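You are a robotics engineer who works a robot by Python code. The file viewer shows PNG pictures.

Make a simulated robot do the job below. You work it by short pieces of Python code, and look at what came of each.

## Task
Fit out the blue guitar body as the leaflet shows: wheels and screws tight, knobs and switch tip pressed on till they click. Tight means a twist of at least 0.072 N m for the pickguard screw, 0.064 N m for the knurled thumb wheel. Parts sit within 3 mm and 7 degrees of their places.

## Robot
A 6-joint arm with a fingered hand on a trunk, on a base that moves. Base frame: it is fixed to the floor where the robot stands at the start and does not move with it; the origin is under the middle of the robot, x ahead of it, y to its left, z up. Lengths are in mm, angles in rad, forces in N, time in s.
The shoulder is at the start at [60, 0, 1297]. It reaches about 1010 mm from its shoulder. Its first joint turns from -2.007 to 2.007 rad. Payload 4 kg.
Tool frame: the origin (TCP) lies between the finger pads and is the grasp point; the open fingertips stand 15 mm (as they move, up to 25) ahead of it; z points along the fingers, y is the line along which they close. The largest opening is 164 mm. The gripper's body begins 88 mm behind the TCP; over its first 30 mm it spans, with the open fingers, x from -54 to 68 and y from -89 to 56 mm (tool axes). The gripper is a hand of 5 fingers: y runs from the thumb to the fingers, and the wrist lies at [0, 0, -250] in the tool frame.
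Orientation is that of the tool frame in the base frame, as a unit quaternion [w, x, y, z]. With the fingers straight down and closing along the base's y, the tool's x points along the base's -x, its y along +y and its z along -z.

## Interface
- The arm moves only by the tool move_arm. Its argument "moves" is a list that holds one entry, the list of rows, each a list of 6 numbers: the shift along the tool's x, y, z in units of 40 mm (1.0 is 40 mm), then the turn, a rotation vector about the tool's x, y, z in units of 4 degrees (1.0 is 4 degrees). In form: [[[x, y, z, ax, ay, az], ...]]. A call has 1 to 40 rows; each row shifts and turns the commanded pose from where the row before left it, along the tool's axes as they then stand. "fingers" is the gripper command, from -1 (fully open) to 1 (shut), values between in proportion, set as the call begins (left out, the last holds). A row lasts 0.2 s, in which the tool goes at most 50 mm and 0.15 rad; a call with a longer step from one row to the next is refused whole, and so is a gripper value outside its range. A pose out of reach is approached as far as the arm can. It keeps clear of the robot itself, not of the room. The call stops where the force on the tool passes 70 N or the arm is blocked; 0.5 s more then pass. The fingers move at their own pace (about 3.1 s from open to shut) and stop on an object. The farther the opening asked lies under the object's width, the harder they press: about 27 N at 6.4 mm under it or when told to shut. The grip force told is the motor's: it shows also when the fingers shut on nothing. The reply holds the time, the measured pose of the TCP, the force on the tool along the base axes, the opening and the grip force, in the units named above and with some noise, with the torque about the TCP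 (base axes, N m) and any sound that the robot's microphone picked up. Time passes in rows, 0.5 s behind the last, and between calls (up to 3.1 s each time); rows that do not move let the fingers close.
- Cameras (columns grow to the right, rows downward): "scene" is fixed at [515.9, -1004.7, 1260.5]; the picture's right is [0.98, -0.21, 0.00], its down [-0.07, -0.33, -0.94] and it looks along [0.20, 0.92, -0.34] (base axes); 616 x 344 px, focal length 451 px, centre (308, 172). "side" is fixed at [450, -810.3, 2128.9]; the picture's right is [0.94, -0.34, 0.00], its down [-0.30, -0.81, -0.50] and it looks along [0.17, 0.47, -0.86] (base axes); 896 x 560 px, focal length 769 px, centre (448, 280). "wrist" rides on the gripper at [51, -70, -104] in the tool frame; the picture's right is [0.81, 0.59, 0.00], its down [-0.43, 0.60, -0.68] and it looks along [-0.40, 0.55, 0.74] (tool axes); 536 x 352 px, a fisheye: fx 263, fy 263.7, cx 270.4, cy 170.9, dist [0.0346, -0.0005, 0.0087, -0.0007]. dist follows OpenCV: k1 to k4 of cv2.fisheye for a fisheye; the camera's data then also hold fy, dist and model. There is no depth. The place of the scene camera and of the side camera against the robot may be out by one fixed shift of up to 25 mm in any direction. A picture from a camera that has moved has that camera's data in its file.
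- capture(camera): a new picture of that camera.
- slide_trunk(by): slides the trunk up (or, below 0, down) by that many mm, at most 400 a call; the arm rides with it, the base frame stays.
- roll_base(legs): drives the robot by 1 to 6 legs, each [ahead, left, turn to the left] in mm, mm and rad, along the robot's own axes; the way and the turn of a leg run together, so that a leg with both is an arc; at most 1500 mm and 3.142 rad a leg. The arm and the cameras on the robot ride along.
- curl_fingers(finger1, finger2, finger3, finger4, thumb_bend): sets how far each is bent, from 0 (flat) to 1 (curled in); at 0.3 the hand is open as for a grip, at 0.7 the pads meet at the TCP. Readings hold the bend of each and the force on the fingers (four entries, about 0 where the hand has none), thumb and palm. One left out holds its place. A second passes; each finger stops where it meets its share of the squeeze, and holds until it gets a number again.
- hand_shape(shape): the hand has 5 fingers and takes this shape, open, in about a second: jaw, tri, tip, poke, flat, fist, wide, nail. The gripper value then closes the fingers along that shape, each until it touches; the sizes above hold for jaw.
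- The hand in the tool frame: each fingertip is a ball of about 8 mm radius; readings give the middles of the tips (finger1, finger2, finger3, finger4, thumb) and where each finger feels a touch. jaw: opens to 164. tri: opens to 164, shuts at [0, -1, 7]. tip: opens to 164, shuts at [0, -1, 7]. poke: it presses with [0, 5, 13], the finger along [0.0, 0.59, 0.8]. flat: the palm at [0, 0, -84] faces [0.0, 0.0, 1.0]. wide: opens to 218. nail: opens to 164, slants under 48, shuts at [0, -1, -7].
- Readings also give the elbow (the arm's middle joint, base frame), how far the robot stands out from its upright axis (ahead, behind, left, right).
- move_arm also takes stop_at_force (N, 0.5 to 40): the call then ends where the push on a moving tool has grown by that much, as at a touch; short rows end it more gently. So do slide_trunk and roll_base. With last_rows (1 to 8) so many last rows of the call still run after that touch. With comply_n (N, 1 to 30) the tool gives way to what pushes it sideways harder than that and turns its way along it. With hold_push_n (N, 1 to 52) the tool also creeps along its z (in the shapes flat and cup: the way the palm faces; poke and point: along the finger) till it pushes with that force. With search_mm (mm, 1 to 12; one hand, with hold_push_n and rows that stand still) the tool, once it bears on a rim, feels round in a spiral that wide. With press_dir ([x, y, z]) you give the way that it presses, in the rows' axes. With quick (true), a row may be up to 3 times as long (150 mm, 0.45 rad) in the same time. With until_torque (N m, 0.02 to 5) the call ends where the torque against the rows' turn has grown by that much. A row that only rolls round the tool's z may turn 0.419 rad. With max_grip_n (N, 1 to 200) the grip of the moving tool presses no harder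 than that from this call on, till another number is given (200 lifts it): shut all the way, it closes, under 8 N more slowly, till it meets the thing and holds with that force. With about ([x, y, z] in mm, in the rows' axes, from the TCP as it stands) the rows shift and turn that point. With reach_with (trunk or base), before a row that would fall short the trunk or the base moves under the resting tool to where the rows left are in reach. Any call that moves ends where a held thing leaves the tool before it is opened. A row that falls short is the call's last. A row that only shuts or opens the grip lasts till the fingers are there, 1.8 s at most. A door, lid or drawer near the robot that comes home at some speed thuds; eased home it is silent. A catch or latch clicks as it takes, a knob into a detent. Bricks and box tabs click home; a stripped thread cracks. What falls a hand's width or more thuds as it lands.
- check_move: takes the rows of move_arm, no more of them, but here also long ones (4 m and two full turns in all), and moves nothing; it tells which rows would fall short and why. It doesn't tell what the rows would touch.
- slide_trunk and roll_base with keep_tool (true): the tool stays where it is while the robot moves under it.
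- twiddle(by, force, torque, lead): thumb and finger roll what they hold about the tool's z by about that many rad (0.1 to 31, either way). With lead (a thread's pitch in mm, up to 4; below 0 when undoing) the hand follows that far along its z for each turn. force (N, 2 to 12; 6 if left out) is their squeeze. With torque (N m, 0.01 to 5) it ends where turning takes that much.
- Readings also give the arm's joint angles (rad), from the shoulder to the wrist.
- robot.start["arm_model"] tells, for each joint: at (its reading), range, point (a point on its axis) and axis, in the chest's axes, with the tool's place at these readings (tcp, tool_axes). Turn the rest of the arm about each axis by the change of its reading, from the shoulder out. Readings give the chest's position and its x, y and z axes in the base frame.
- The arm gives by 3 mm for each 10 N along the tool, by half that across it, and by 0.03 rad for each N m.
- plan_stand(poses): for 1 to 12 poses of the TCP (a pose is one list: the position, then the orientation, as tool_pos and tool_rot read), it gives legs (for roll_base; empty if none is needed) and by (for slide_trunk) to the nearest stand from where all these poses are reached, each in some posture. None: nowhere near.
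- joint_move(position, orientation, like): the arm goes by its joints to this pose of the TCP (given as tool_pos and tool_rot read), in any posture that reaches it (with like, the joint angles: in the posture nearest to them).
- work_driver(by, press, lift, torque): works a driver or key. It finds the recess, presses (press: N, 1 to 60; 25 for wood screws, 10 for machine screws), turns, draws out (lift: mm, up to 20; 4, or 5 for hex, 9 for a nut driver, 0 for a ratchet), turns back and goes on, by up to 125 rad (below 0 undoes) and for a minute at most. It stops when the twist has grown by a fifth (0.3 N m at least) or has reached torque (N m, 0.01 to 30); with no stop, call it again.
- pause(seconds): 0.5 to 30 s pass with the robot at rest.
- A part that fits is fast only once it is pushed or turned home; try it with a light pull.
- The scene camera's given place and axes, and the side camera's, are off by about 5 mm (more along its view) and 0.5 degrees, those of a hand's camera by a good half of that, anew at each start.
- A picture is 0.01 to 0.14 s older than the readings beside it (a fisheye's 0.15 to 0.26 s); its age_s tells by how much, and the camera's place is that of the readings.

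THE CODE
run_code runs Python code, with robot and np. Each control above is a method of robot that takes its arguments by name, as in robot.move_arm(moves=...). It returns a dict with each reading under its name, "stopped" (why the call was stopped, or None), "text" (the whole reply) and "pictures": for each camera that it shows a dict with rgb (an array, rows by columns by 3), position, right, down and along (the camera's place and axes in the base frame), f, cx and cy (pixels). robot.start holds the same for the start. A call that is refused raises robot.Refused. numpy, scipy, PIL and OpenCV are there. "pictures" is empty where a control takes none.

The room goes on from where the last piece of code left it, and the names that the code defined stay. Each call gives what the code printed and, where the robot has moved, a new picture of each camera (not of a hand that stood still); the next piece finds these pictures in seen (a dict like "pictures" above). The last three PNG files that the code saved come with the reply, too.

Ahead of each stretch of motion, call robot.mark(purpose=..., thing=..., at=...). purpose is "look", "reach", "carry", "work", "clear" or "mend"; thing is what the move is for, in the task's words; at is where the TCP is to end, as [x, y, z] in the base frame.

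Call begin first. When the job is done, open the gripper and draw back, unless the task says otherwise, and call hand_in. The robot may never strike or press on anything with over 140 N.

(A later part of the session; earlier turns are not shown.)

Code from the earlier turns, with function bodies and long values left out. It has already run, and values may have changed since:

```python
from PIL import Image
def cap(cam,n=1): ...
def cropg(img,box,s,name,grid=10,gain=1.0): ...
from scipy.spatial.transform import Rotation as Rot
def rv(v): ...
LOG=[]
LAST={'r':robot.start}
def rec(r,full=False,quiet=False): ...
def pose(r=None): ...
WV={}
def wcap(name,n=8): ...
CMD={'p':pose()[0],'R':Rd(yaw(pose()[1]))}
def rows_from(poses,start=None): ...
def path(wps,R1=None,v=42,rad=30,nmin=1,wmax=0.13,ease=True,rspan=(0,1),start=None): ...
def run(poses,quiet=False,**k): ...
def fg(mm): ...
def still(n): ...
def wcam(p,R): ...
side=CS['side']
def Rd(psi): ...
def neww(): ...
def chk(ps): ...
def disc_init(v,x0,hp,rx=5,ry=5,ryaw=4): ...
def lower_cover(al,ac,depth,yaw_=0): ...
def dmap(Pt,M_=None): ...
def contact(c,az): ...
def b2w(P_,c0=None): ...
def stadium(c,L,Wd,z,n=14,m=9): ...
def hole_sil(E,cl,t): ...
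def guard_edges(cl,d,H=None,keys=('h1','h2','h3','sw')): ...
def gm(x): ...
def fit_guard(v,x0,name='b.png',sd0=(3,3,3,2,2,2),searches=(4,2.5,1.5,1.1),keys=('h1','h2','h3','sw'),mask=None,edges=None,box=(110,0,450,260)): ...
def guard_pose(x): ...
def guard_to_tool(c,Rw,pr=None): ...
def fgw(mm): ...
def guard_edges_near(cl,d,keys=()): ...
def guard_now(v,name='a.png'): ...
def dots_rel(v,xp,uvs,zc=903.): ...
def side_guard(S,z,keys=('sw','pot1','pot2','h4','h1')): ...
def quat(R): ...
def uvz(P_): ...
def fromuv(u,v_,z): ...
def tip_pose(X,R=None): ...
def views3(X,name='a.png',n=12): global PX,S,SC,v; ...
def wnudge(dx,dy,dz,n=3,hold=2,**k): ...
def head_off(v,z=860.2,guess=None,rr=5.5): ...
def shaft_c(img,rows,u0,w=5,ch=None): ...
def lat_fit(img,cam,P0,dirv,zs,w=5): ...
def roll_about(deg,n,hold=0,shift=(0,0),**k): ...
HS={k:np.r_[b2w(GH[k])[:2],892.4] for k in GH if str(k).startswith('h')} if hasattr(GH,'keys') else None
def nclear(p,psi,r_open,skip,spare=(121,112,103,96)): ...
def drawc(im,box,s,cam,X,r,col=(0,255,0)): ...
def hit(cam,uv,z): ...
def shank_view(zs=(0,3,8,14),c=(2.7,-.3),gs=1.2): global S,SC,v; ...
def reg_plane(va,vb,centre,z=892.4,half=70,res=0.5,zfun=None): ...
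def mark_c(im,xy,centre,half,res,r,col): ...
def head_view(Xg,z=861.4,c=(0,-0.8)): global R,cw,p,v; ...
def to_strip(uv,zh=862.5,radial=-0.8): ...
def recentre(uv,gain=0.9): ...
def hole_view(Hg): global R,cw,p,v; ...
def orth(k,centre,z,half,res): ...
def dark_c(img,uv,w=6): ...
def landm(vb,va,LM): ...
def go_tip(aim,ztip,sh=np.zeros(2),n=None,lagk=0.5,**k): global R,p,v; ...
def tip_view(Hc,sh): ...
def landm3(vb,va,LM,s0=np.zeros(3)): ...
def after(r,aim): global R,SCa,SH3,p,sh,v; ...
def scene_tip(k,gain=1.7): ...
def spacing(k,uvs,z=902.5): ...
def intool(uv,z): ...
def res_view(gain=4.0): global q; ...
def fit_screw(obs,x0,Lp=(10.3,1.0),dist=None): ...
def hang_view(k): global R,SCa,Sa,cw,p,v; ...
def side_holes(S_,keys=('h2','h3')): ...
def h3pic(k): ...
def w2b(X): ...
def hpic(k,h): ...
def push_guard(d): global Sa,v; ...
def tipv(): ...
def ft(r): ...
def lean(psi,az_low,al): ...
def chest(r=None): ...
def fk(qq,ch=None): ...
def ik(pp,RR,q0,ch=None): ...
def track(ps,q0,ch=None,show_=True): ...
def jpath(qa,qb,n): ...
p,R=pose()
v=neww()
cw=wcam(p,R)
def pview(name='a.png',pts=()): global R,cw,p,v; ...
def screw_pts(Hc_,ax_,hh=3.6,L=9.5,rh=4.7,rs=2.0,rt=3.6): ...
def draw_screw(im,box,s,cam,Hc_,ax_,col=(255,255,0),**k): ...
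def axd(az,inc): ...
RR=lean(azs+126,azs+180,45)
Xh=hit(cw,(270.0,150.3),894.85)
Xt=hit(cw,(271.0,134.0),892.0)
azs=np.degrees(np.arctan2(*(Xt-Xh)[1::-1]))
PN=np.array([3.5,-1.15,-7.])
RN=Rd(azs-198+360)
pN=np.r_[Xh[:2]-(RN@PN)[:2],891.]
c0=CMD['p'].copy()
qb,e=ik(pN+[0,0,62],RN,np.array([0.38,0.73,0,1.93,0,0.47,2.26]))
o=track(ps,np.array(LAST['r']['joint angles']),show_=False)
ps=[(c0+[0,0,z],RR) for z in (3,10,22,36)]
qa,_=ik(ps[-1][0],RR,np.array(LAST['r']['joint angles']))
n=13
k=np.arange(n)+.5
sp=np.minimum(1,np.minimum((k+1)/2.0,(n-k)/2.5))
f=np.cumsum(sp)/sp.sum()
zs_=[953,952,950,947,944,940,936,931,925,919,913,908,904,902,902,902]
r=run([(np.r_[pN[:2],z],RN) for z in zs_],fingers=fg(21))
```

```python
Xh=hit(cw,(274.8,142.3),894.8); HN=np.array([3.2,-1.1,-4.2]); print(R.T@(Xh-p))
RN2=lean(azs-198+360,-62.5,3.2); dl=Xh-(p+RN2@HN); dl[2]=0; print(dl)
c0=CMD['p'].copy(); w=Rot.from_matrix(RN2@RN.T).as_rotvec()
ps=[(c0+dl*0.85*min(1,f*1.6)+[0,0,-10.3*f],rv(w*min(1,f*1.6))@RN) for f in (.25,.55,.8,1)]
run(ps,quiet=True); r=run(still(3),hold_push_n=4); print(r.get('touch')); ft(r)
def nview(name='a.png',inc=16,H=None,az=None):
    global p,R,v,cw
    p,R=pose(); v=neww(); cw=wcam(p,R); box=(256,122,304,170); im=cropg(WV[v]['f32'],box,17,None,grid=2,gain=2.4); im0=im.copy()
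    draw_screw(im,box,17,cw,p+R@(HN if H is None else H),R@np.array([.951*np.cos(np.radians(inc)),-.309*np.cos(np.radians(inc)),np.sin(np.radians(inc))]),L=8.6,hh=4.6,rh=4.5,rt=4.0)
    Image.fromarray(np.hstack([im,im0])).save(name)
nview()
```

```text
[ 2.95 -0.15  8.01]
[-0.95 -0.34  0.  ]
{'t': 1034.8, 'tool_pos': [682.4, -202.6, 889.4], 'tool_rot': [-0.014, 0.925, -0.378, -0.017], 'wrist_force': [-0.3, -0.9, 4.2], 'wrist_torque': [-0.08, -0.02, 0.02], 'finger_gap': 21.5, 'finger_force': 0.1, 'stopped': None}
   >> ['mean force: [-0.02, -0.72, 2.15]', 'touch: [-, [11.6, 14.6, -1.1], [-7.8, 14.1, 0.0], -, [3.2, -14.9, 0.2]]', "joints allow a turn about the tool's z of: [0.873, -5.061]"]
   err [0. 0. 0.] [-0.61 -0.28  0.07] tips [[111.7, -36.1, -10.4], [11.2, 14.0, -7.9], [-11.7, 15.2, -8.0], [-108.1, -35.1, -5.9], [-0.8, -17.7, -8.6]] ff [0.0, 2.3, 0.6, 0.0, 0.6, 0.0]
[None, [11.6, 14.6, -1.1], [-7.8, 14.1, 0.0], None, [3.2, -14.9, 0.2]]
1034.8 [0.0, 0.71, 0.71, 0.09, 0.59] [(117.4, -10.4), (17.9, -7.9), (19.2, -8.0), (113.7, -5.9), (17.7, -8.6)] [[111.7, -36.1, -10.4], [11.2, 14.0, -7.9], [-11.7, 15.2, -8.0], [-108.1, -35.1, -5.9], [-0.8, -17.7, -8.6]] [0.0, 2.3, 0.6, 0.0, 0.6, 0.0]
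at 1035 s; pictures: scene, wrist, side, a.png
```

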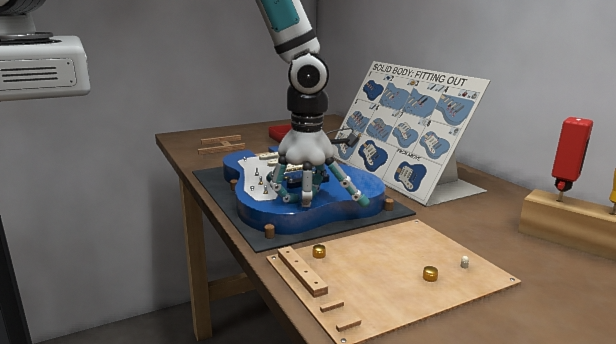

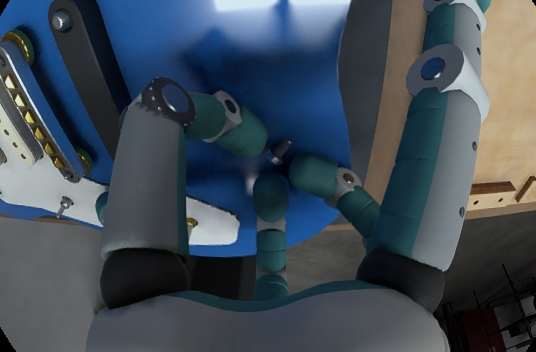

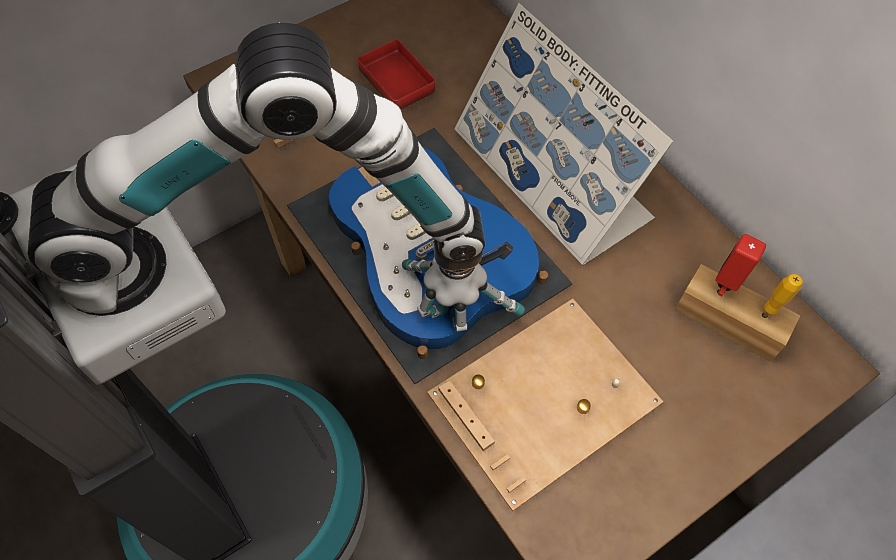

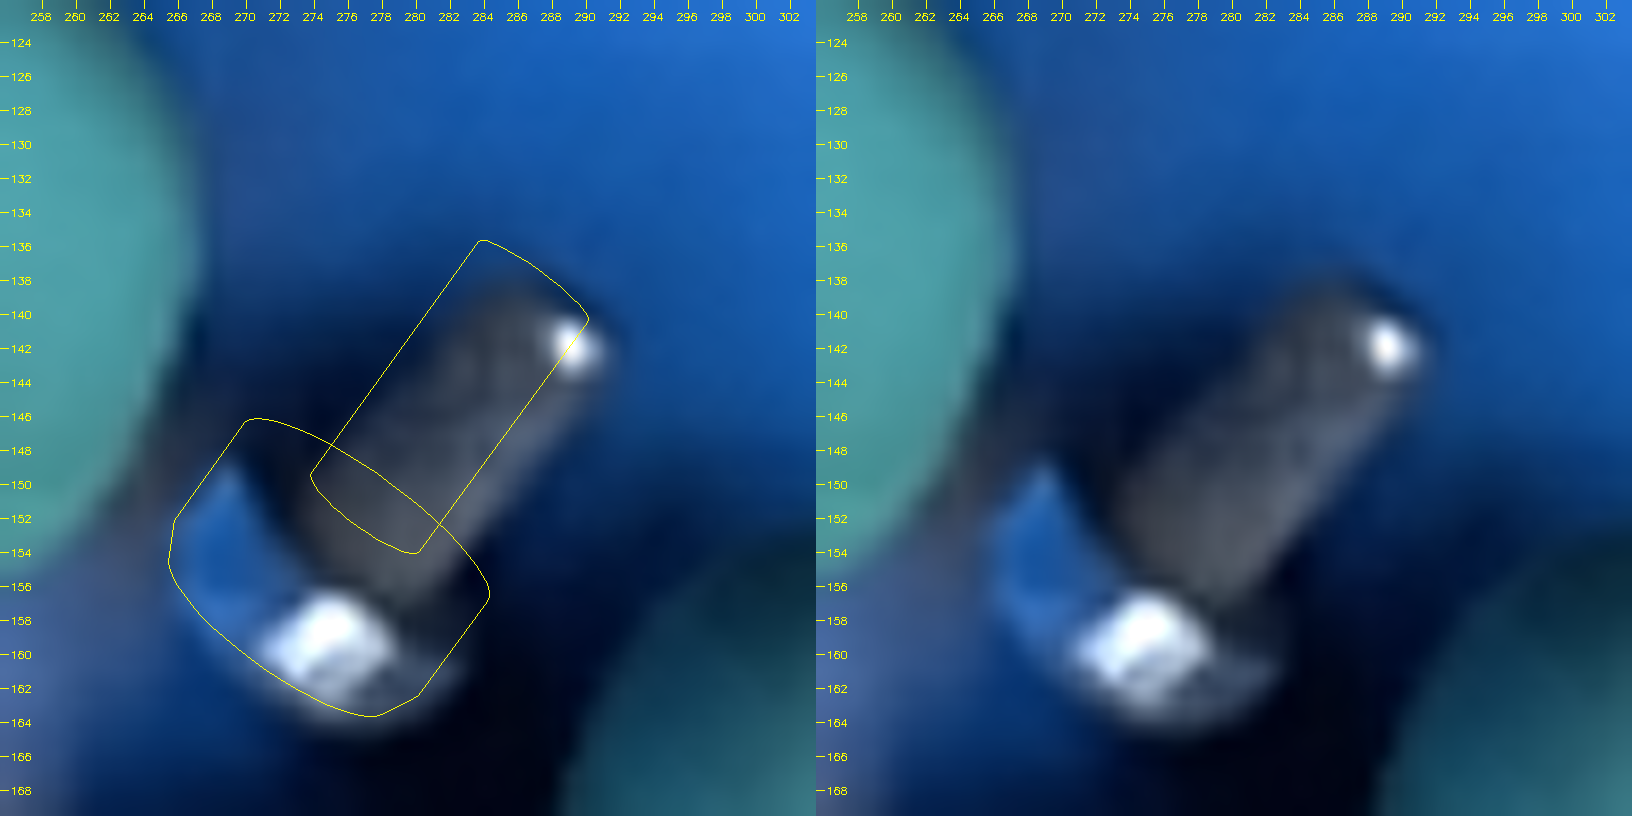

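```python
r=run(still(8),fingers=1,max_grip_n=4.5,hold_push_n=4); print(r.get('touch')); ft(r); nview()
```

```text
{'t': 1037.0, 'tool_pos': [683.4, -203.9, 889.7], 'tool_rot': [-0.019, 0.925, -0.379, -0.025], 'wrist_force': [0.0, 0.1, 0.4], 'wrist_torque': [0.02, 0.07, -0.01], 'finger_gap': 5.1, 'finger_force': 0.0, 'stopped': None}
   >> ['mean force: [-0.17, -0.58, 3.73]', "joints allow a turn about the tool's z of: [0.873, -5.061]"]
   err [0. 0. 0.] [ 0.26  0.35 -0.03] tips [[96.4, -31.3, 0.8], [7.4, 9.0, -9.4], [-5.0, 5.4, -8.9], [-99.0, -31.8, -0.2], [-0.6, -9.4, -9.7]] ff [0.0, 0.0, 0.1, 0.2, 0.0, 0.1]
None
1037.0 [0.21, 0.74, 0.75, 0.18, 0.95] [(101.4, 0.8), (11.7, -9.4), (7.4, -8.9), (104.0, -0.2), (9.4, -9.7)] [[96.4, -31.3, 0.8], [7.4, 9.0, -9.4], [-5.0, 5.4, -8.9], [-99.0, -31.8, -0.2], [-0.6, -9.4, -9.7]] [0.0, 0.0, 0.1, 0.2, 0.0, 0.1]
at 1037 s; pictures: scene, wrist, side, a.png
```

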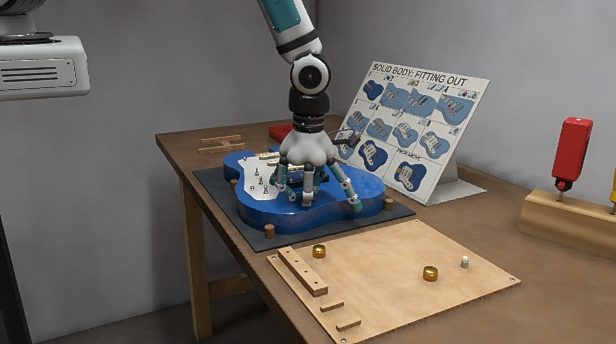

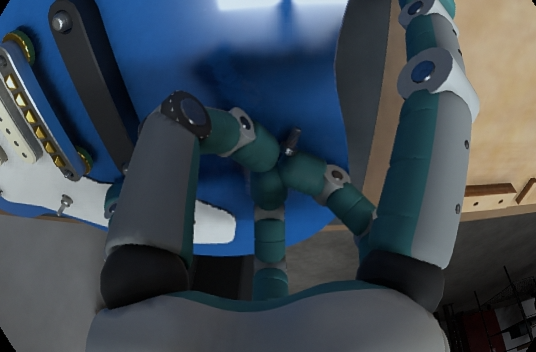

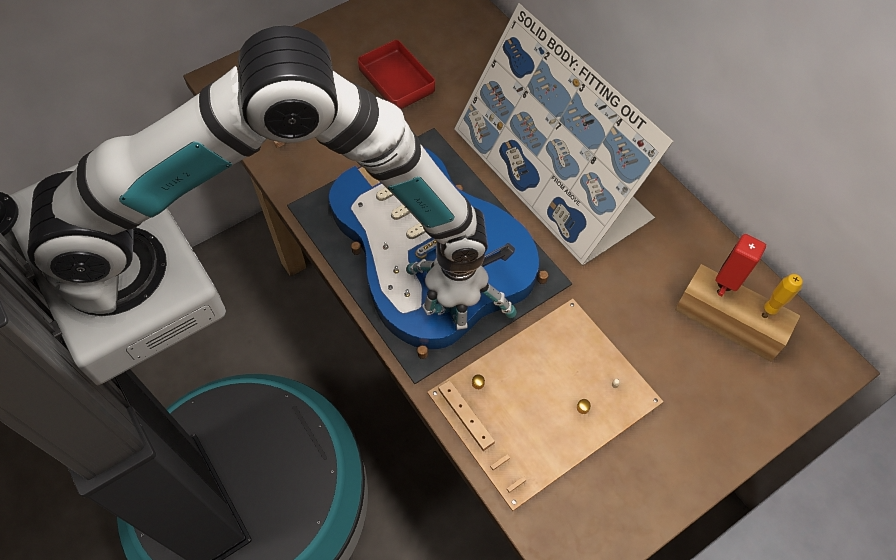

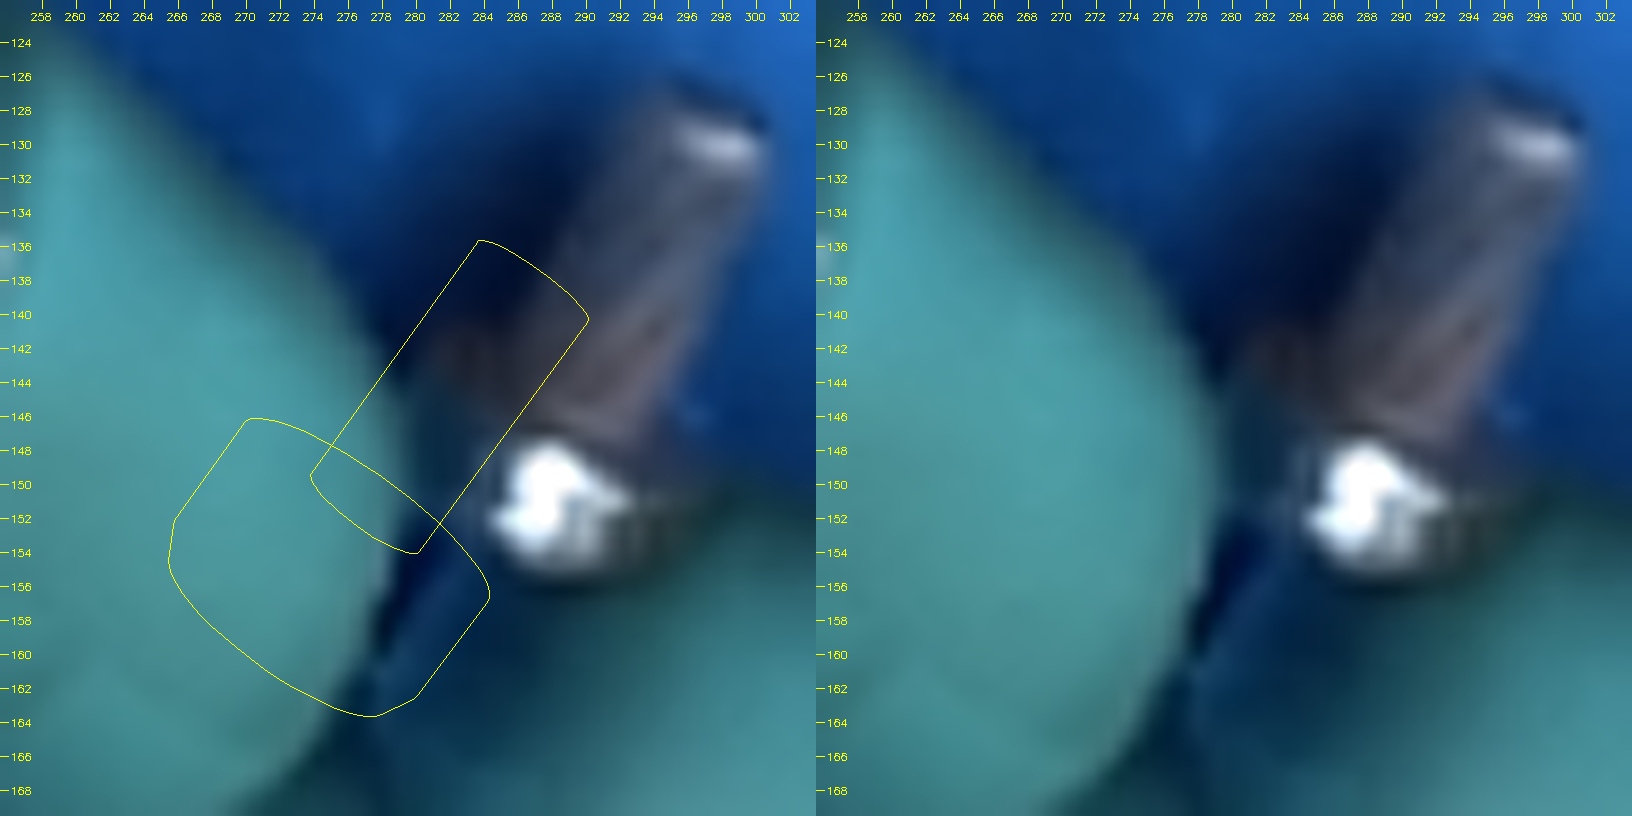

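```python
Xh=hit(cw,(287.8,147.6),p[2]+4.6); Xt=hit(cw,(296.6,130.0),p[2]+1.8); azs=np.degrees(np.arctan2(*(Xt-Xh)[1::-1])); print(Xh,Xt,azs,np.linalg.norm(Xt-Xh))
box=(272,120,308,160); im=cropg(WV[v]['f32'],box,20,None,grid=2,gain=2.4); draw_screw(im,box,20,cw,Xh,axd(azs,16),L=8.6,hh=4.6,rh=4.5,rt=4.0); Image.fromarray(im).save('a.png')
for psi in range(150,185,4):
    print(psi,nclear(np.r_[Xh[:2],891],psi,18,('body',),spare=(119,112,104)))
for psi in range(170,235,5):
    a=np.radians(psi+180); pp=np.r_[HS['h2'][:2]-8.5*np.array([np.cos(a),np.sin(a)]),893.5]
    print('h2',psi,nclear(pp,psi,16,('body',),spare=(119,112,104)))
```

```text
[ 693.23 -211.16  894.3 ] [ 702.52 -213.55  891.5 ] -14.442411353907065 9.98757977839003
150 ((32.2, 'tailp'), (8.5, 'pot1p'))
154 ((30.0, 'tailp'), (2.4, 'pot2p'))
158 ((28.0, 'tailp'), (-4.3, 'pot2p'))
162 ((26.1, 'tailp'), (-11.0, 'pot2p'))
166 ((24.5, 'tailp'), (-8.9, 'pot2p'))
170 ((23.1, 'tailp'), (-2.1, 'pot2p'))
174 ((21.9, 'tailp'), (4.6, 'pot2p'))
178 ((20.9, 'tailp'), (11.4, 'pot2p'))
182 ((20.2, 'tailp'), (18.1, 'pot2p'))
h2 170 ((-10.1, 'pk1'), (54.1, 'pk1'))
h2 175 ((-10.1, 'pk1'), (47.6, 'pk1'))
h2 180 ((-10.1, 'pk1'), (40.7, 'pk1'))
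h2 185 ((-10.1, 'pk1'), (33.4, 'pk1'))
h2 190 ((-8.2, 'pk1'), (26.2, 'pk1'))
h2 195 ((-6.0, 'pk1'), (19.2, 'pk1'))
h2 200 ((-3.8, 'pk1'), (12.6, 'pk1'))
h2 205 ((-2.0, 'pk1'), (6.6, 'sc1'))
h2 210 ((-0.1, 'pk1'), (-2.4, 'sc1'))
h2 215 ((1.8, 'pk1'), (-3.2, 'sc1'))
h2 220 ((3.7, 'pk1'), (1.9, 'pk1'))
h2 225 ((3.2, 'pk1'), (4.8, 'pk1'))
h2 230 ((1.7, 'pk1'), (9.7, 'pk1'))
at 1037 s; pictures: a.png
```

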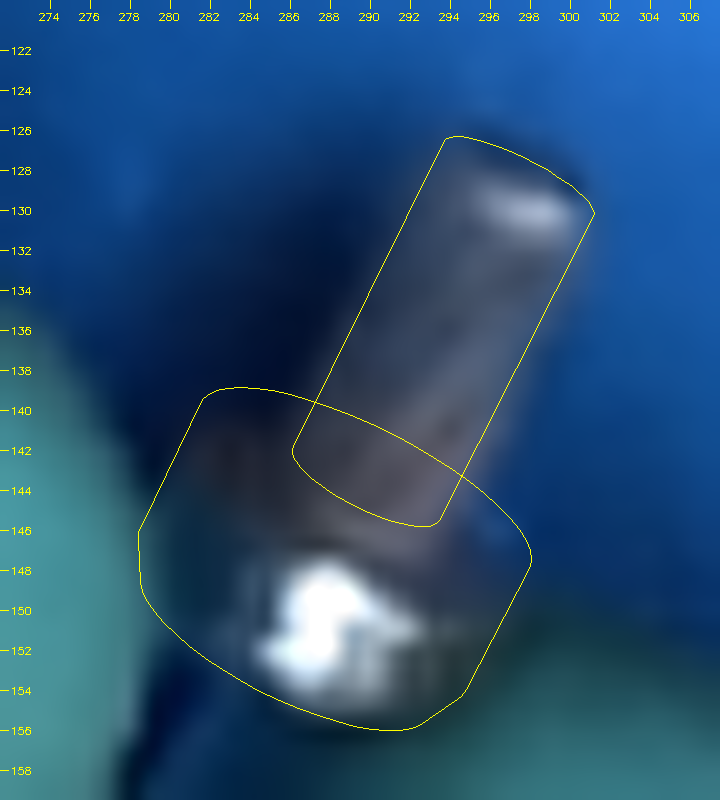

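```python
import inspect
from PIL import Image
S=cap('side',4); C=cap('scene',4); W=cap('wrist',4)
print(type(S), S.keys() if isinstance(S,dict) else None)
def toimg(x):
    a=x['rgb'] if isinstance(x,dict) else x
    return np.clip(a,0,255).astype(np.uint8)
try:
    Image.fromarray(toimg(W)).resize((1072,704),Image.LANCZOS).save('w.png')
    Image.fromarray(toimg(S)).save('s.png')
    Image.fromarray(toimg(C)).resize((1232,688),Image.LANCZOS).save('c.png')
except Exception as e:
    print(e, type(W), [type(a) for a in W])
```

```text
<class 'dict'> dict_keys(['position', 'right', 'down', 'along', 'f', 'cx', 'cy', 'age_s', 'rgb', 'stack', 'f32', 'r'])
at 1037 s; pictures: w.png, s.png, c.png
```

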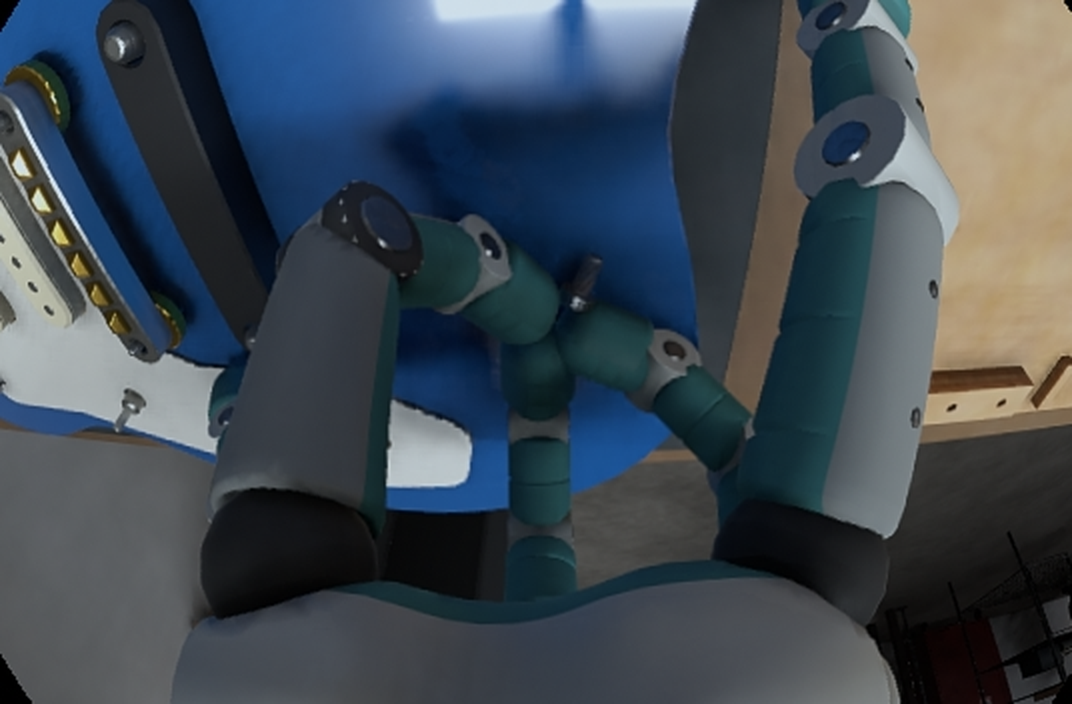

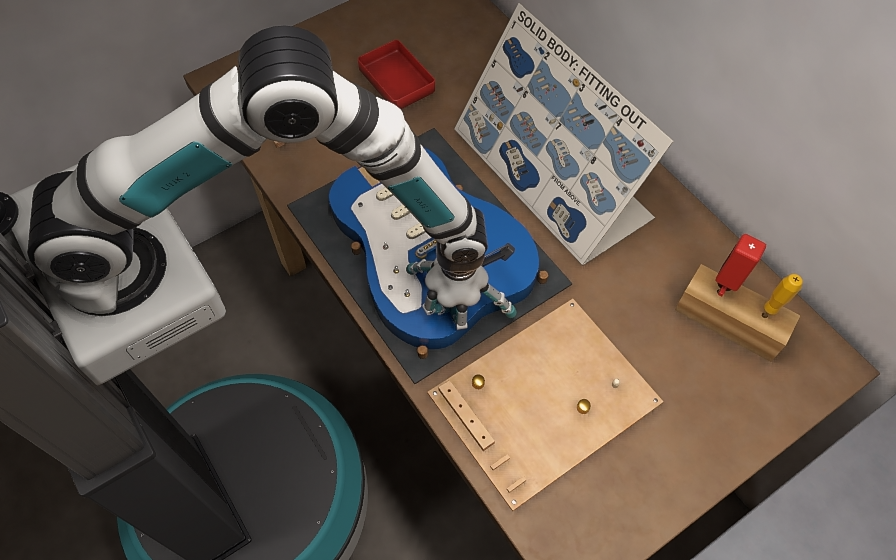

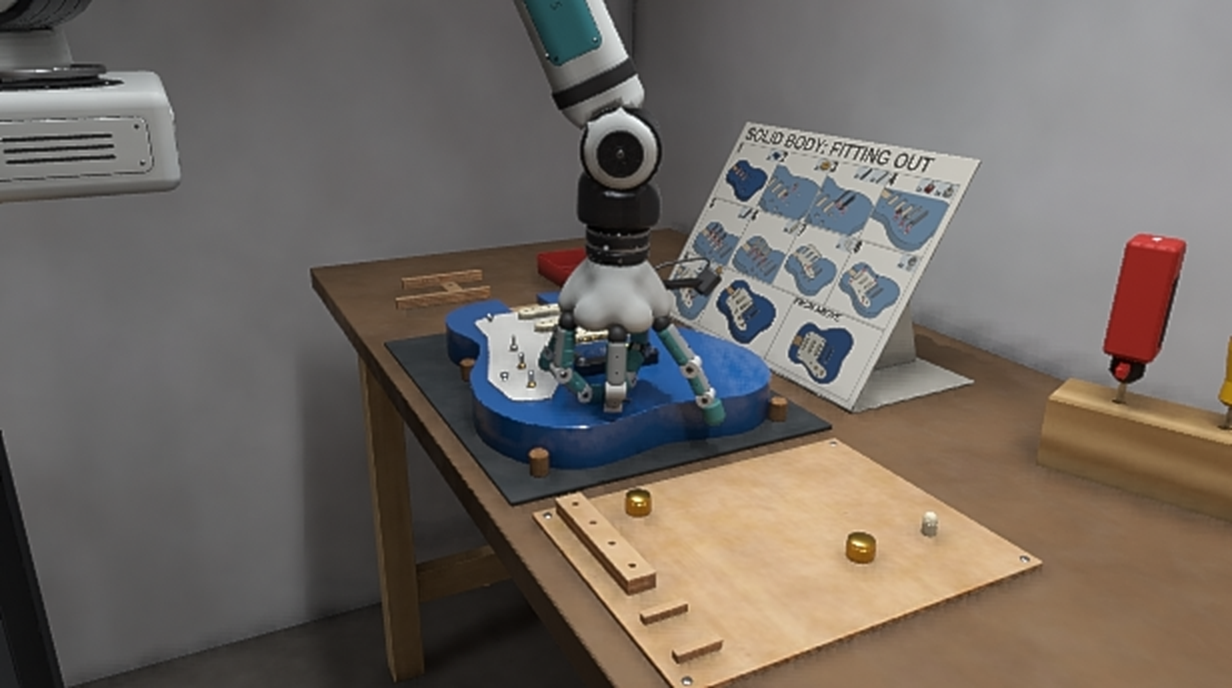

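```python
r=W['r']
print(r['text'])
print(ft(r))
p,R=pose(r); print(p); print(R)
Hc=np.array([693.2,-211.2,894.8])
for psi in range(140,200,4):
    print(psi, nclear(np.array([693.2,-211.2,889.7]),psi,18,()))
# table edge
for uv in [(415,383),(470,472),(520,555),(250,150)]:
    print(uv, hit(side,uv,840))
```

```text
taken
Traceback (most recent call last):
  File "code445", line 4, in <module>
    print(ft(r))
          ~~^^^
  File "code392", line 2, in ft
    def ft(r): print(r['t'],r['bend'],[(round(float(np.hypot(t[0],t[1])),1),round(t[2],1)) for t in r['fingertips']],r['fingertips'],r['finger forces'])
                     ~^^^^^
KeyError: 't'
at 1037 s; pictures: none, as the robot has not moved
```

```python
print([k for k in r.keys()])
cands=[k for k,v in globals().items() if isinstance(v,dict) and 'fingertips' in v]
for k in cands: print(k, globals()[k]['t'])
p,R=pose(); print(p); print(R)
for psi in range(140,200,4):
    print(psi, nclear(np.array([693.2,-211.2,889.7]),psi,18,()))
for uv in [(415,383),(470,472),(520,555),(250,150)]:
    print(uv, hit(side,uv,840))
```

```text
['stopped', 'text', 'taken']
st 0.0
L 781.7
l 936.3
rd 235.7
[ 683.4 -203.9  889.7]
[[ 0.71 -0.7  -0.03]
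 [-0.7  -0.71  0.05]
 [-0.06 -0.02 -1.  ]]
140 ((-1.9, 'body'), (-12.0, 'body'))
144 ((-1.9, 'body'), (-12.0, 'body'))
148 ((-1.9, 'body'), (-12.0, 'body'))
152 ((-1.9, 'body'), (-12.0, 'body'))
156 ((-1.9, 'body'), (-12.0, 'body'))
160 ((-1.9, 'body'), (-12.0, 'body'))
164 ((-1.9, 'body'), (-12.0, 'body'))
168 ((-1.9, 'body'), (-12.0, 'body'))
172 ((-1.9, 'body'), (-12.0, 'body'))
176 ((-1.9, 'body'), (-12.0, 'body'))
180 ((-1.9, 'body'), (-12.0, 'body'))
184 ((-1.9, 'body'), (-12.0, 'body'))
188 ((-1.9, 'body'), (-12.0, 'body'))
192 ((-1.9, 'body'), (-12.0, 'body'))
196 ((-1.9, 'body'), (-12.0, 'body'))
(415, 383) [ 575.13 -301.91  840.  ]
(470, 472) [ 609.87 -484.56  840.  ]
(520, 555) [ 636.89 -636.01  840.  ]
(250, 150) [418.08 319.04 840.  ]
at 1037 s; pictures: none, as the robot has not moved
```

```python
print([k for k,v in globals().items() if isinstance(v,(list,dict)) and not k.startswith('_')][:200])
try:
    print(LAST.keys())
except Exception as e: print(e)
for psi in range(140,200,4):
    print(psi, nclear(np.array([693.2,-211.2,889.7]),psi,18,('body',)))
import dis
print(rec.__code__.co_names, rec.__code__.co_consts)
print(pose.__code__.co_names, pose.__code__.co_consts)
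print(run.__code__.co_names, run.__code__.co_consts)
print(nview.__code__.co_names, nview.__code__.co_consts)
```

```text
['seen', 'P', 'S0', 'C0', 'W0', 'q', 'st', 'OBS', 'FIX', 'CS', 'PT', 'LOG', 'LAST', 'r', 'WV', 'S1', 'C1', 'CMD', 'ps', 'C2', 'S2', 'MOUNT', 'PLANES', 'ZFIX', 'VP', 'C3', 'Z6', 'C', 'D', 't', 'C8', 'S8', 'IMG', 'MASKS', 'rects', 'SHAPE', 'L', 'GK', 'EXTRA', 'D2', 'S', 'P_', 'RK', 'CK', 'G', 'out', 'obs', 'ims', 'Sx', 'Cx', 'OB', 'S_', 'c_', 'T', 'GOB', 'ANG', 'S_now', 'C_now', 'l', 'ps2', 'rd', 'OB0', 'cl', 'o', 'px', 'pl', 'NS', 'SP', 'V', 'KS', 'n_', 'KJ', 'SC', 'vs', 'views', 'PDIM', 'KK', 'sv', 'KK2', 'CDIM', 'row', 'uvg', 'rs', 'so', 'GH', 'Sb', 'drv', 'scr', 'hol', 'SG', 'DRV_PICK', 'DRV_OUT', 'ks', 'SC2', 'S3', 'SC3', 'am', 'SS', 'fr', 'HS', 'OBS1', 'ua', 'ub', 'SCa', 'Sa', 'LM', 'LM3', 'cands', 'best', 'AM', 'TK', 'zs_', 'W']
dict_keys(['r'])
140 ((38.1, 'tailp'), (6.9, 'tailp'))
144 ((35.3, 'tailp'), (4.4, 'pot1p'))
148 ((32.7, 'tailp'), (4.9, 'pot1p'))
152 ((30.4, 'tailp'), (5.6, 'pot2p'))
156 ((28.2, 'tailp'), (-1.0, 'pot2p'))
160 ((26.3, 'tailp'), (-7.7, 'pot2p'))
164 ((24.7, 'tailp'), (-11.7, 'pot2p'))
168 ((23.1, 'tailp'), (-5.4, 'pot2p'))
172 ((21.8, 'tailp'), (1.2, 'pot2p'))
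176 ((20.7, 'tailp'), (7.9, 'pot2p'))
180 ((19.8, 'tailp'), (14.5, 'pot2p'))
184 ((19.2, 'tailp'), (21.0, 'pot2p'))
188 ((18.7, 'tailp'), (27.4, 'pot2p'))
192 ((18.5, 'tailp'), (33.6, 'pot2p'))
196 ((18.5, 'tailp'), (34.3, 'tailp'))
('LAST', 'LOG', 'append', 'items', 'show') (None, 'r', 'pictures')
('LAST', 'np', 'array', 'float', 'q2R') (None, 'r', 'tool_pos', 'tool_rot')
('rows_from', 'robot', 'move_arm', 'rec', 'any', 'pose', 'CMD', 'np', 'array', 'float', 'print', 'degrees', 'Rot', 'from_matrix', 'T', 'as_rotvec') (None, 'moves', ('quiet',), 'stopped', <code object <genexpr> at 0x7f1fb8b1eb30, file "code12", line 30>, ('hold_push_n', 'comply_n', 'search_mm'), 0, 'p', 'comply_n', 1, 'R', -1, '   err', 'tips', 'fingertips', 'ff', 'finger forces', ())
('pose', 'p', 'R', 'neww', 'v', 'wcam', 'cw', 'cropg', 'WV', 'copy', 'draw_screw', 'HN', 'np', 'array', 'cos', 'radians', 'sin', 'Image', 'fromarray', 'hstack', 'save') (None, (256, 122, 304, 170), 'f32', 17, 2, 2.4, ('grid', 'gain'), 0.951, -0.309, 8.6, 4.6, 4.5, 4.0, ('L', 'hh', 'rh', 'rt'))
at 1037 s; pictures: none, as the robot has not moved
```

```python
r=LAST['r']; print(r['text']); ft(r)
for l_ in LOG[-12:]:
    try: ft(l_)
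    except Exception as e: print(type(l_), e)
w=wcap('w0.png',8)
cropg(W['f32'],(250,115,320,180),14,'a.png',grid=10,gain=2.0)
```

```text
t: 1037.0
tool_pos: [683.4, -203.9, 889.7]
tool_rot: [-0.019, 0.925, -0.379, -0.025]
wrist_force: [0.0, 0.1, 0.4]
mean force: [-0.17, -0.58, 3.73]
wrist_torque: [0.02, 0.07, -0.01]
finger_gap: 5.1
finger_force: 0.0
shape: nail
bend: [0.21, 0.74, 0.75, 0.18, 0.95]
finger forces: [0.0, 0.0, 0.1, 0.2, 0.0, 0.1]
fingertips: [[96.4, -31.3, 0.8], [7.4, 9.0, -9.4], [-5.0, 5.4, -8.9], [-99.0, -31.8, -0.2], [-0.6, -9.4, -9.7]]
joint angles: [0.403, 0.874, 0.0, 1.843, 0.108, 0.463, 2.093]
elbow: [489.7, -185.1, 1492.8]
joints allow a turn about the tool's z of: [0.873, -5.061]
trunk travel left (down, up): [-825.0, 165.0]
robot x, y, heading: [137.4, -154.0, 0.24]
stands out: [634.0, 351.0, 315.0, 308.0]
chest position: [141.2, -153.6, 1296.3]
chest axes: [[0.9703, 0.242, -0.0013], [-0.242, 0.9703, 0.0003], [0.0013, 0.0, 1.0]]
1037.0 [0.21, 0.74, 0.75, 0.18, 0.95] [(101.4, 0.8), (11.7, -9.4), (7.4, -8.9), (104.0, -0.2), (9.4, -9.7)] [[96.4, -31.3, 0.8], [7.4, 9.0, -9.4], [-5.0, 5.4, -8.9], [-99.0, -31.8, -0.2], [-0.6, -9.4, -9.7]] [0.0, 0.0, 0.1, 0.2, 0.0, 0.1]
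1018.5 [0.05, 0.69, 1.0, 0.67, 0.06] [(117.0, -9.9), (12.3, 5.3), (21.3, -46.5), (15.2, 4.2), (125.9, -19.0)] [[111.1, -36.7, -9.9], [5.4, 11.1, 5.3], [12.7, -17.1, -46.5], [-14.5, -4.6, 4.2], [-0.4, -125.9, -19.0]] [0.0, 1.4, 0.0, 2.1, 0.0, 0.0]
1019.9 [0.05, 0.67, 1.0, 0.66, 0.06] [(117.0, -9.9), (14.3, 8.1), (21.3, -46.5), (15.7, 5.5), (125.9, -19.0)] [[111.1, -36.7, -9.9], [9.5, 10.7, 8.1], [12.7, -17.1, -46.5], [-14.8, -5.1, 5.5], [-0.4, -125.9, -19.0]] [0.0, 0.0, 0.0, 0.3, 0.1, 0.1]
1020.9 [0.05, 0.67, 1.0, 0.66, 0.06] [(117.0, -9.9), (14.3, 8.1), (21.3, -46.5), (16.3, 6.4), (125.9, -19.0)] [[111.1, -36.7, -9.9], [9.5, 10.7, 8.1], [12.7, -17.1, -46.5], [-15.4, -5.2, 6.4], [-0.4, -125.9, -19.0]] [0.0, 0.0, 0.1, 1.3, 0.0, 0.1]
1022.2 [0.05, 0.69, 1.0, 0.69, 0.06] [(117.0, -9.9), (11.0, 5.9), (21.3, -46.5), (9.3, 7.5), (125.9, -19.0)] [[111.1, -36.7, -9.9], [6.2, 9.1, 5.9], [12.7, -17.1, -46.5], [-8.8, -3.0, 7.5], [-0.4, -125.9, -19.0]] [0.0, 1.5, 0.0, 1.9, 0.0, 0.0]
1023.0 [0.05, 0.68, 1.0, 0.69, 0.06] [(117.0, -9.9), (12.8, 8.4), (21.3, -46.5), (9.3, 7.5), (125.9, -19.0)] [[111.1, -36.7, -9.9], [8.4, 9.7, 8.4], [12.7, -17.1, -46.5], [-8.8, -3.0, 7.5], [-0.4, -125.9, -19.0]] [0.0, 0.5, 0.0, 0.3, 0.0, 0.0]
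1024.1 [0.05, 0.69, 1.0, 0.69, 0.06] [(117.0, -9.9), (10.2, 7.0), (21.3, -46.5), (10.6, 6.5), (125.9, -19.0)] [[111.1, -36.7, -9.9], [5.8, 8.4, 7.0], [12.7, -17.1, -46.5], [-10.1, -3.3, 6.5], [-0.4, -125.9, -19.0]] [0.0, 0.1, 0.0, 0.2, 0.0, 0.1]
1028.2 [0.05, 0.69, 1.0, 0.69, 0.08] [(117.0, -9.9), (10.2, 7.0), (21.3, -46.5), (10.6, 6.5), (125.4, -17.0)] [[111.1, -36.7, -9.9], [5.8, 8.4, 7.0], [12.7, -17.1, -46.5], [-10.1, -3.3, 6.5], [0.5, -125.4, -17.0]] [0.1, 0.0, 0.0, 0.0, 0.0, 0.0]
1029.1 [0.0, 0.32, 0.35, 0.14, 0.31] [(119.1, -11.2), (85.1, 9.2), (80.2, 10.0), (108.9, -3.3), (92.1, 5.8)] [[113.4, -36.3, -11.2], [50.0, 68.9, 9.2], [-46.6, 65.3, 10.0], [-103.4, -34.1, -3.3], [-0.3, -92.1, 5.8]] [0.1, 0.0, 0.1, 0.1, 0.1, 0.0]
1032.6 [0.0, 0.71, 0.71, 0.09, 0.59] [(117.4, -10.4), (17.9, -7.9), (19.2, -8.0), (113.7, -5.9), (17.7, -8.6)] [[111.7, -36.1, -10.4], [11.2, 14.0, -7.9], [-11.7, 15.2, -8.0], [-108.1, -35.1, -5.9], [-0.8, -17.7, -8.6]] [0.0, 0.0, 0.0, 0.0, 0.1, 0.0]
1033.7 [0.0, 0.71, 0.71, 0.09, 0.59] [(117.4, -10.4), (17.9, -7.9), (19.2, -8.0), (113.7, -5.9), (17.7, -8.6)] [[111.7, -36.1, -10.4], [11.2, 14.0, -7.9], [-11.7, 15.2, -8.0], [-108.1, -35.1, -5.9], [-0.8, -17.7, -8.6]] [0.0, 0.0, 0.0, 0.1, 0.1, 0.0]
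1034.8 [0.0, 0.71, 0.71, 0.09, 0.59] [(117.4, -10.4), (17.9, -7.9), (19.2, -8.0), (113.7, -5.9), (17.7, -8.6)] [[111.7, -36.1, -10.4], [11.2, 14.0, -7.9], [-11.7, 15.2, -8.0], [-108.1, -35.1, -5.9], [-0.8, -17.7, -8.6]] [0.0, 2.3, 0.6, 0.0, 0.6, 0.0]
1037.0 [0.21, 0.74, 0.75, 0.18, 0.95] [(101.4, 0.8), (11.7, -9.4), (7.4, -8.9), (104.0, -0.2), (9.4, -9.7)] [[96.4, -31.3, 0.8], [7.4, 9.0, -9.4], [-5.0, 5.4, -8.9], [-99.0, -31.8, -0.2], [-0.6, -9.4, -9.7]] [0.0, 0.0, 0.1, 0.2, 0.0, 0.1]
at 1037 s; pictures: a.png
```

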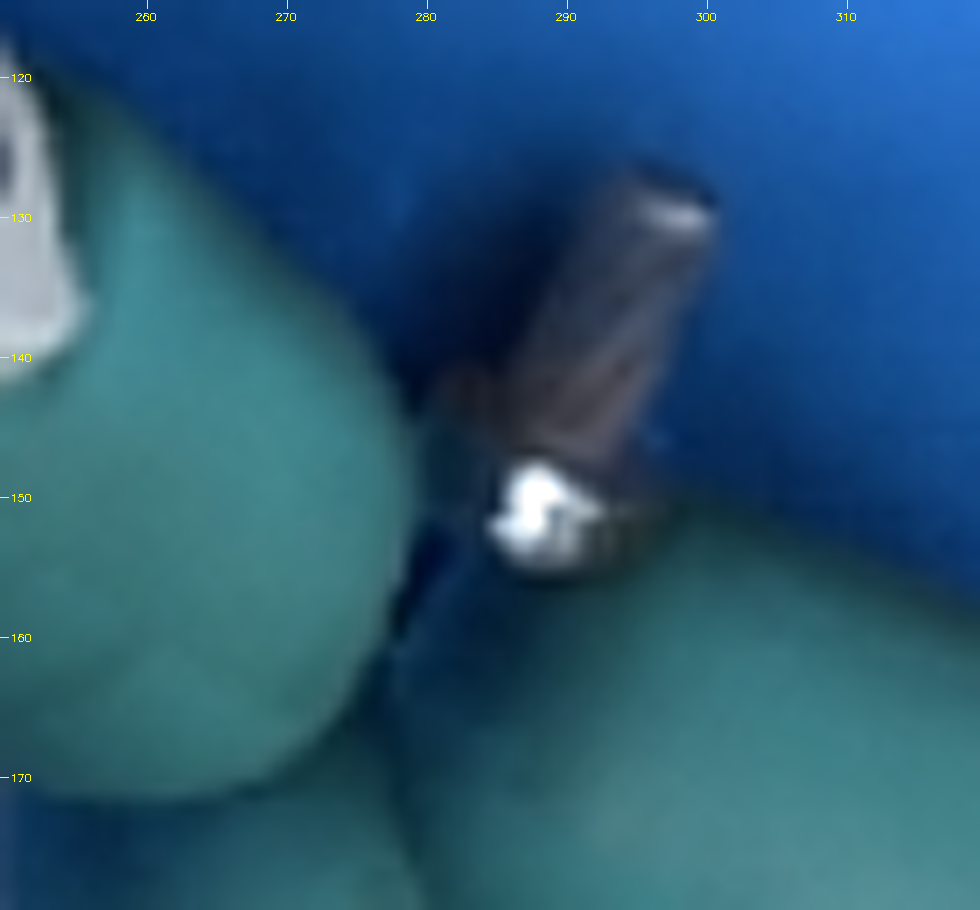

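```python
RN3=lean(175,-40,2.2)
Hc=np.array([693.2,-211.2,894.8])
aim=Hc-RN3@np.array([-0.5,-0.8,0]); aim[2]=902
robot.mark(purpose='mend',thing='pickguard screw',at=[float(aim[0]),float(aim[1]),890.0])
p0=CMD['p'].copy()
ps=path([p0+[0,0,19],np.array([p0[0]+2,p0[1]-2,921])],R1=lean(148,-55,3),v=16,rad=6,rspan=(0.3,1))
ps2=path([np.array([aim[0],aim[1],921.])],R1=RN3,v=16,start=ps[-1],nmin=4,wmax=0.125)
ps3=path([aim],R1=RN3,v=10,start=ps2[-1])
allp=ps+ps2+ps3
from scipy.spatial.transform import Rotation as Rot
for pp,RR in allp:
    psi=np.degrees(np.arctan2(RR[1,1],RR[0,1]))-90
    print(np.round(pp,1), round(psi%360,1), nclear(pp,psi,18,('body',)))
print(chk(allp))
```

```text
[ 683.4 -203.9  894.1] 135.4 ((34.6, 'tailp'), (7.0, 'pot1p'))
[ 683.5 -204.   907.2] 140.0 ((37.2, 'tailp'), (4.6, 'pot1p'))
[ 684.8 -205.3  917.6] 146.0 ((40.4, 'tailp'), (10.5, 'pot1p'))
[ 685.4 -205.9  921. ] 148.0 ((42.0, 'tailp'), (14.5, 'pot1p'))
[ 685.9 -206.3  921. ] 149.7 ((41.7, 'tailp'), (12.0, 'pot2p'))
[ 687.6 -207.5  921. ] 155.1 ((41.0, 'tailp'), (4.1, 'pot2p'))
[ 689.7 -209.1  921. ] 162.2 ((40.5, 'tailp'), (-1.6, 'pot2p'))
[ 691.9 -210.7  921. ] 169.3 ((40.4, 'tailp'), (1.1, 'pot2p'))
[ 693.2 -211.7  921. ] 173.6 ((40.5, 'tailp'), (7.2, 'pot2p'))
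[ 693.6 -212.   921. ] 175.0 ((40.6, 'tailp'), (9.5, 'pot2p'))
[ 693.6 -212.   918.4] 175.0 ((39.0, 'tailp'), (8.7, 'pot2p'))
[ 693.6 -212.   910.4] 175.0 ((34.2, 'tailp'), (7.3, 'pot2p'))
[ 693.6 -212.   904.1] 175.0 ((30.3, 'tailp'), (6.8, 'pot2p'))
[ 693.6 -212.   902. ] 175.0 ((29.1, 'tailp'), (6.8, 'pot2p'))
every row is in reach
fingertips at the last pose, as now bent (base frame): [[794.0, -188.0, 898.0], [700.0, -221.0, 909.0], [688.0, -216.0, 910.0], [597.0, -171.0, 905.0], [694.0, -204.0, 910.0]]
None
at 1037 s; pictures: scene, wrist, side
```

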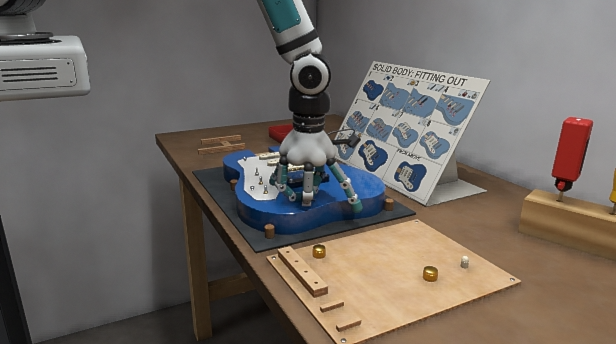

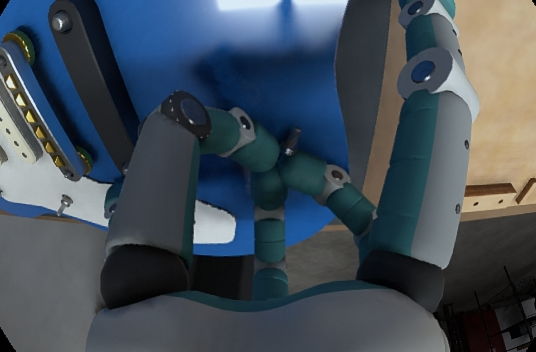

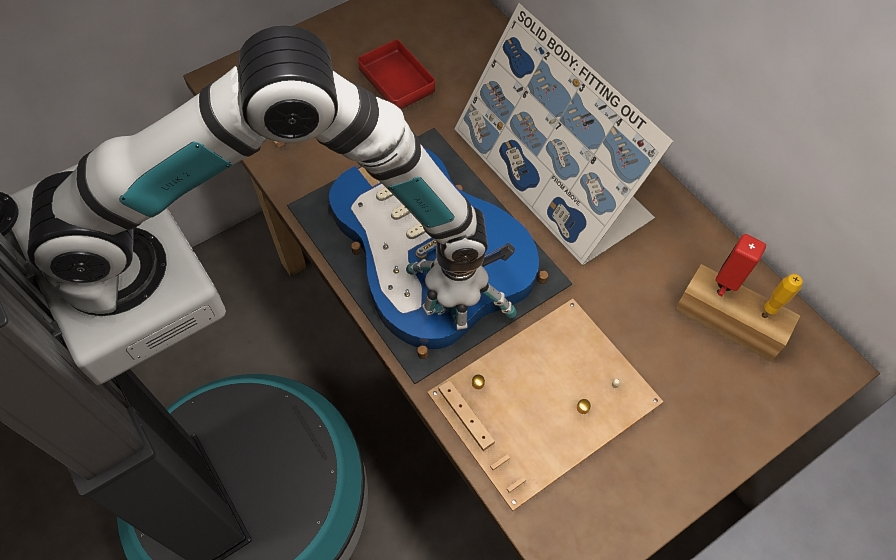

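```python
r=run(allp,fingers=fg(20),stop_at_force=5)
ft(r)
p,R=pose()
w=wcap('w0.png',8)
print(type(w))
nview('a.png',H=np.array([693.2,-211.2,894.8]),az=-14.4)
```

```text
{'t': 1037.9, 'tool_pos': [682.5, -203.0, 889.7], 'tool_rot': [-0.016, 0.925, -0.378, -0.025], 'wrist_force': [-0.6, -0.4, 3.2], 'wrist_torque': [-0.06, -0.03, -0.02], 'finger_gap': 24.9, 'finger_force': 0.1, 'stopped': "stopped in row 1: the force on the tool changed by as much as was asked; the commanded pose now lies on the row's line, as far along as the tool got"}
   >> ['touch: [-, [11.3, 14.2, -1.6], -, -, [4.0, -13.5, -0.1]]', "joints allow a turn about the tool's z of: [0.873, -5.061]", "stopped in row 1: the force on the tool changed by as much as was asked; the commanded pose now lies on the row's line, as far along as the tool got"]
   err [0. 0. 0.] [-0.05  0.48  0.08] tips [[112.6, -37.2, -10.8], [10.2, 15.0, -8.7], [-12.7, 18.9, -7.7], [-110.0, -36.1, -9.1], [-0.4, -19.5, -8.4]] ff [0.0, 1.8, 0.0, 0.1, 1.0, 0.0]
1037.9 [0.0, 0.72, 0.69, 0.0, 0.59] [(118.6, -10.8), (18.1, -8.7), (22.8, -7.7), (115.8, -9.1), (19.5, -8.4)] [[112.6, -37.2, -10.8], [10.2, 15.0, -8.7], [-12.7, 18.9, -7.7], [-110.0, -36.1, -9.1], [-0.4, -19.5, -8.4]] [0.0, 1.8, 0.0, 0.1, 1.0, 0.0]
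<class 'dict'>
at 1038 s; pictures: scene, wrist, side, a.png
```

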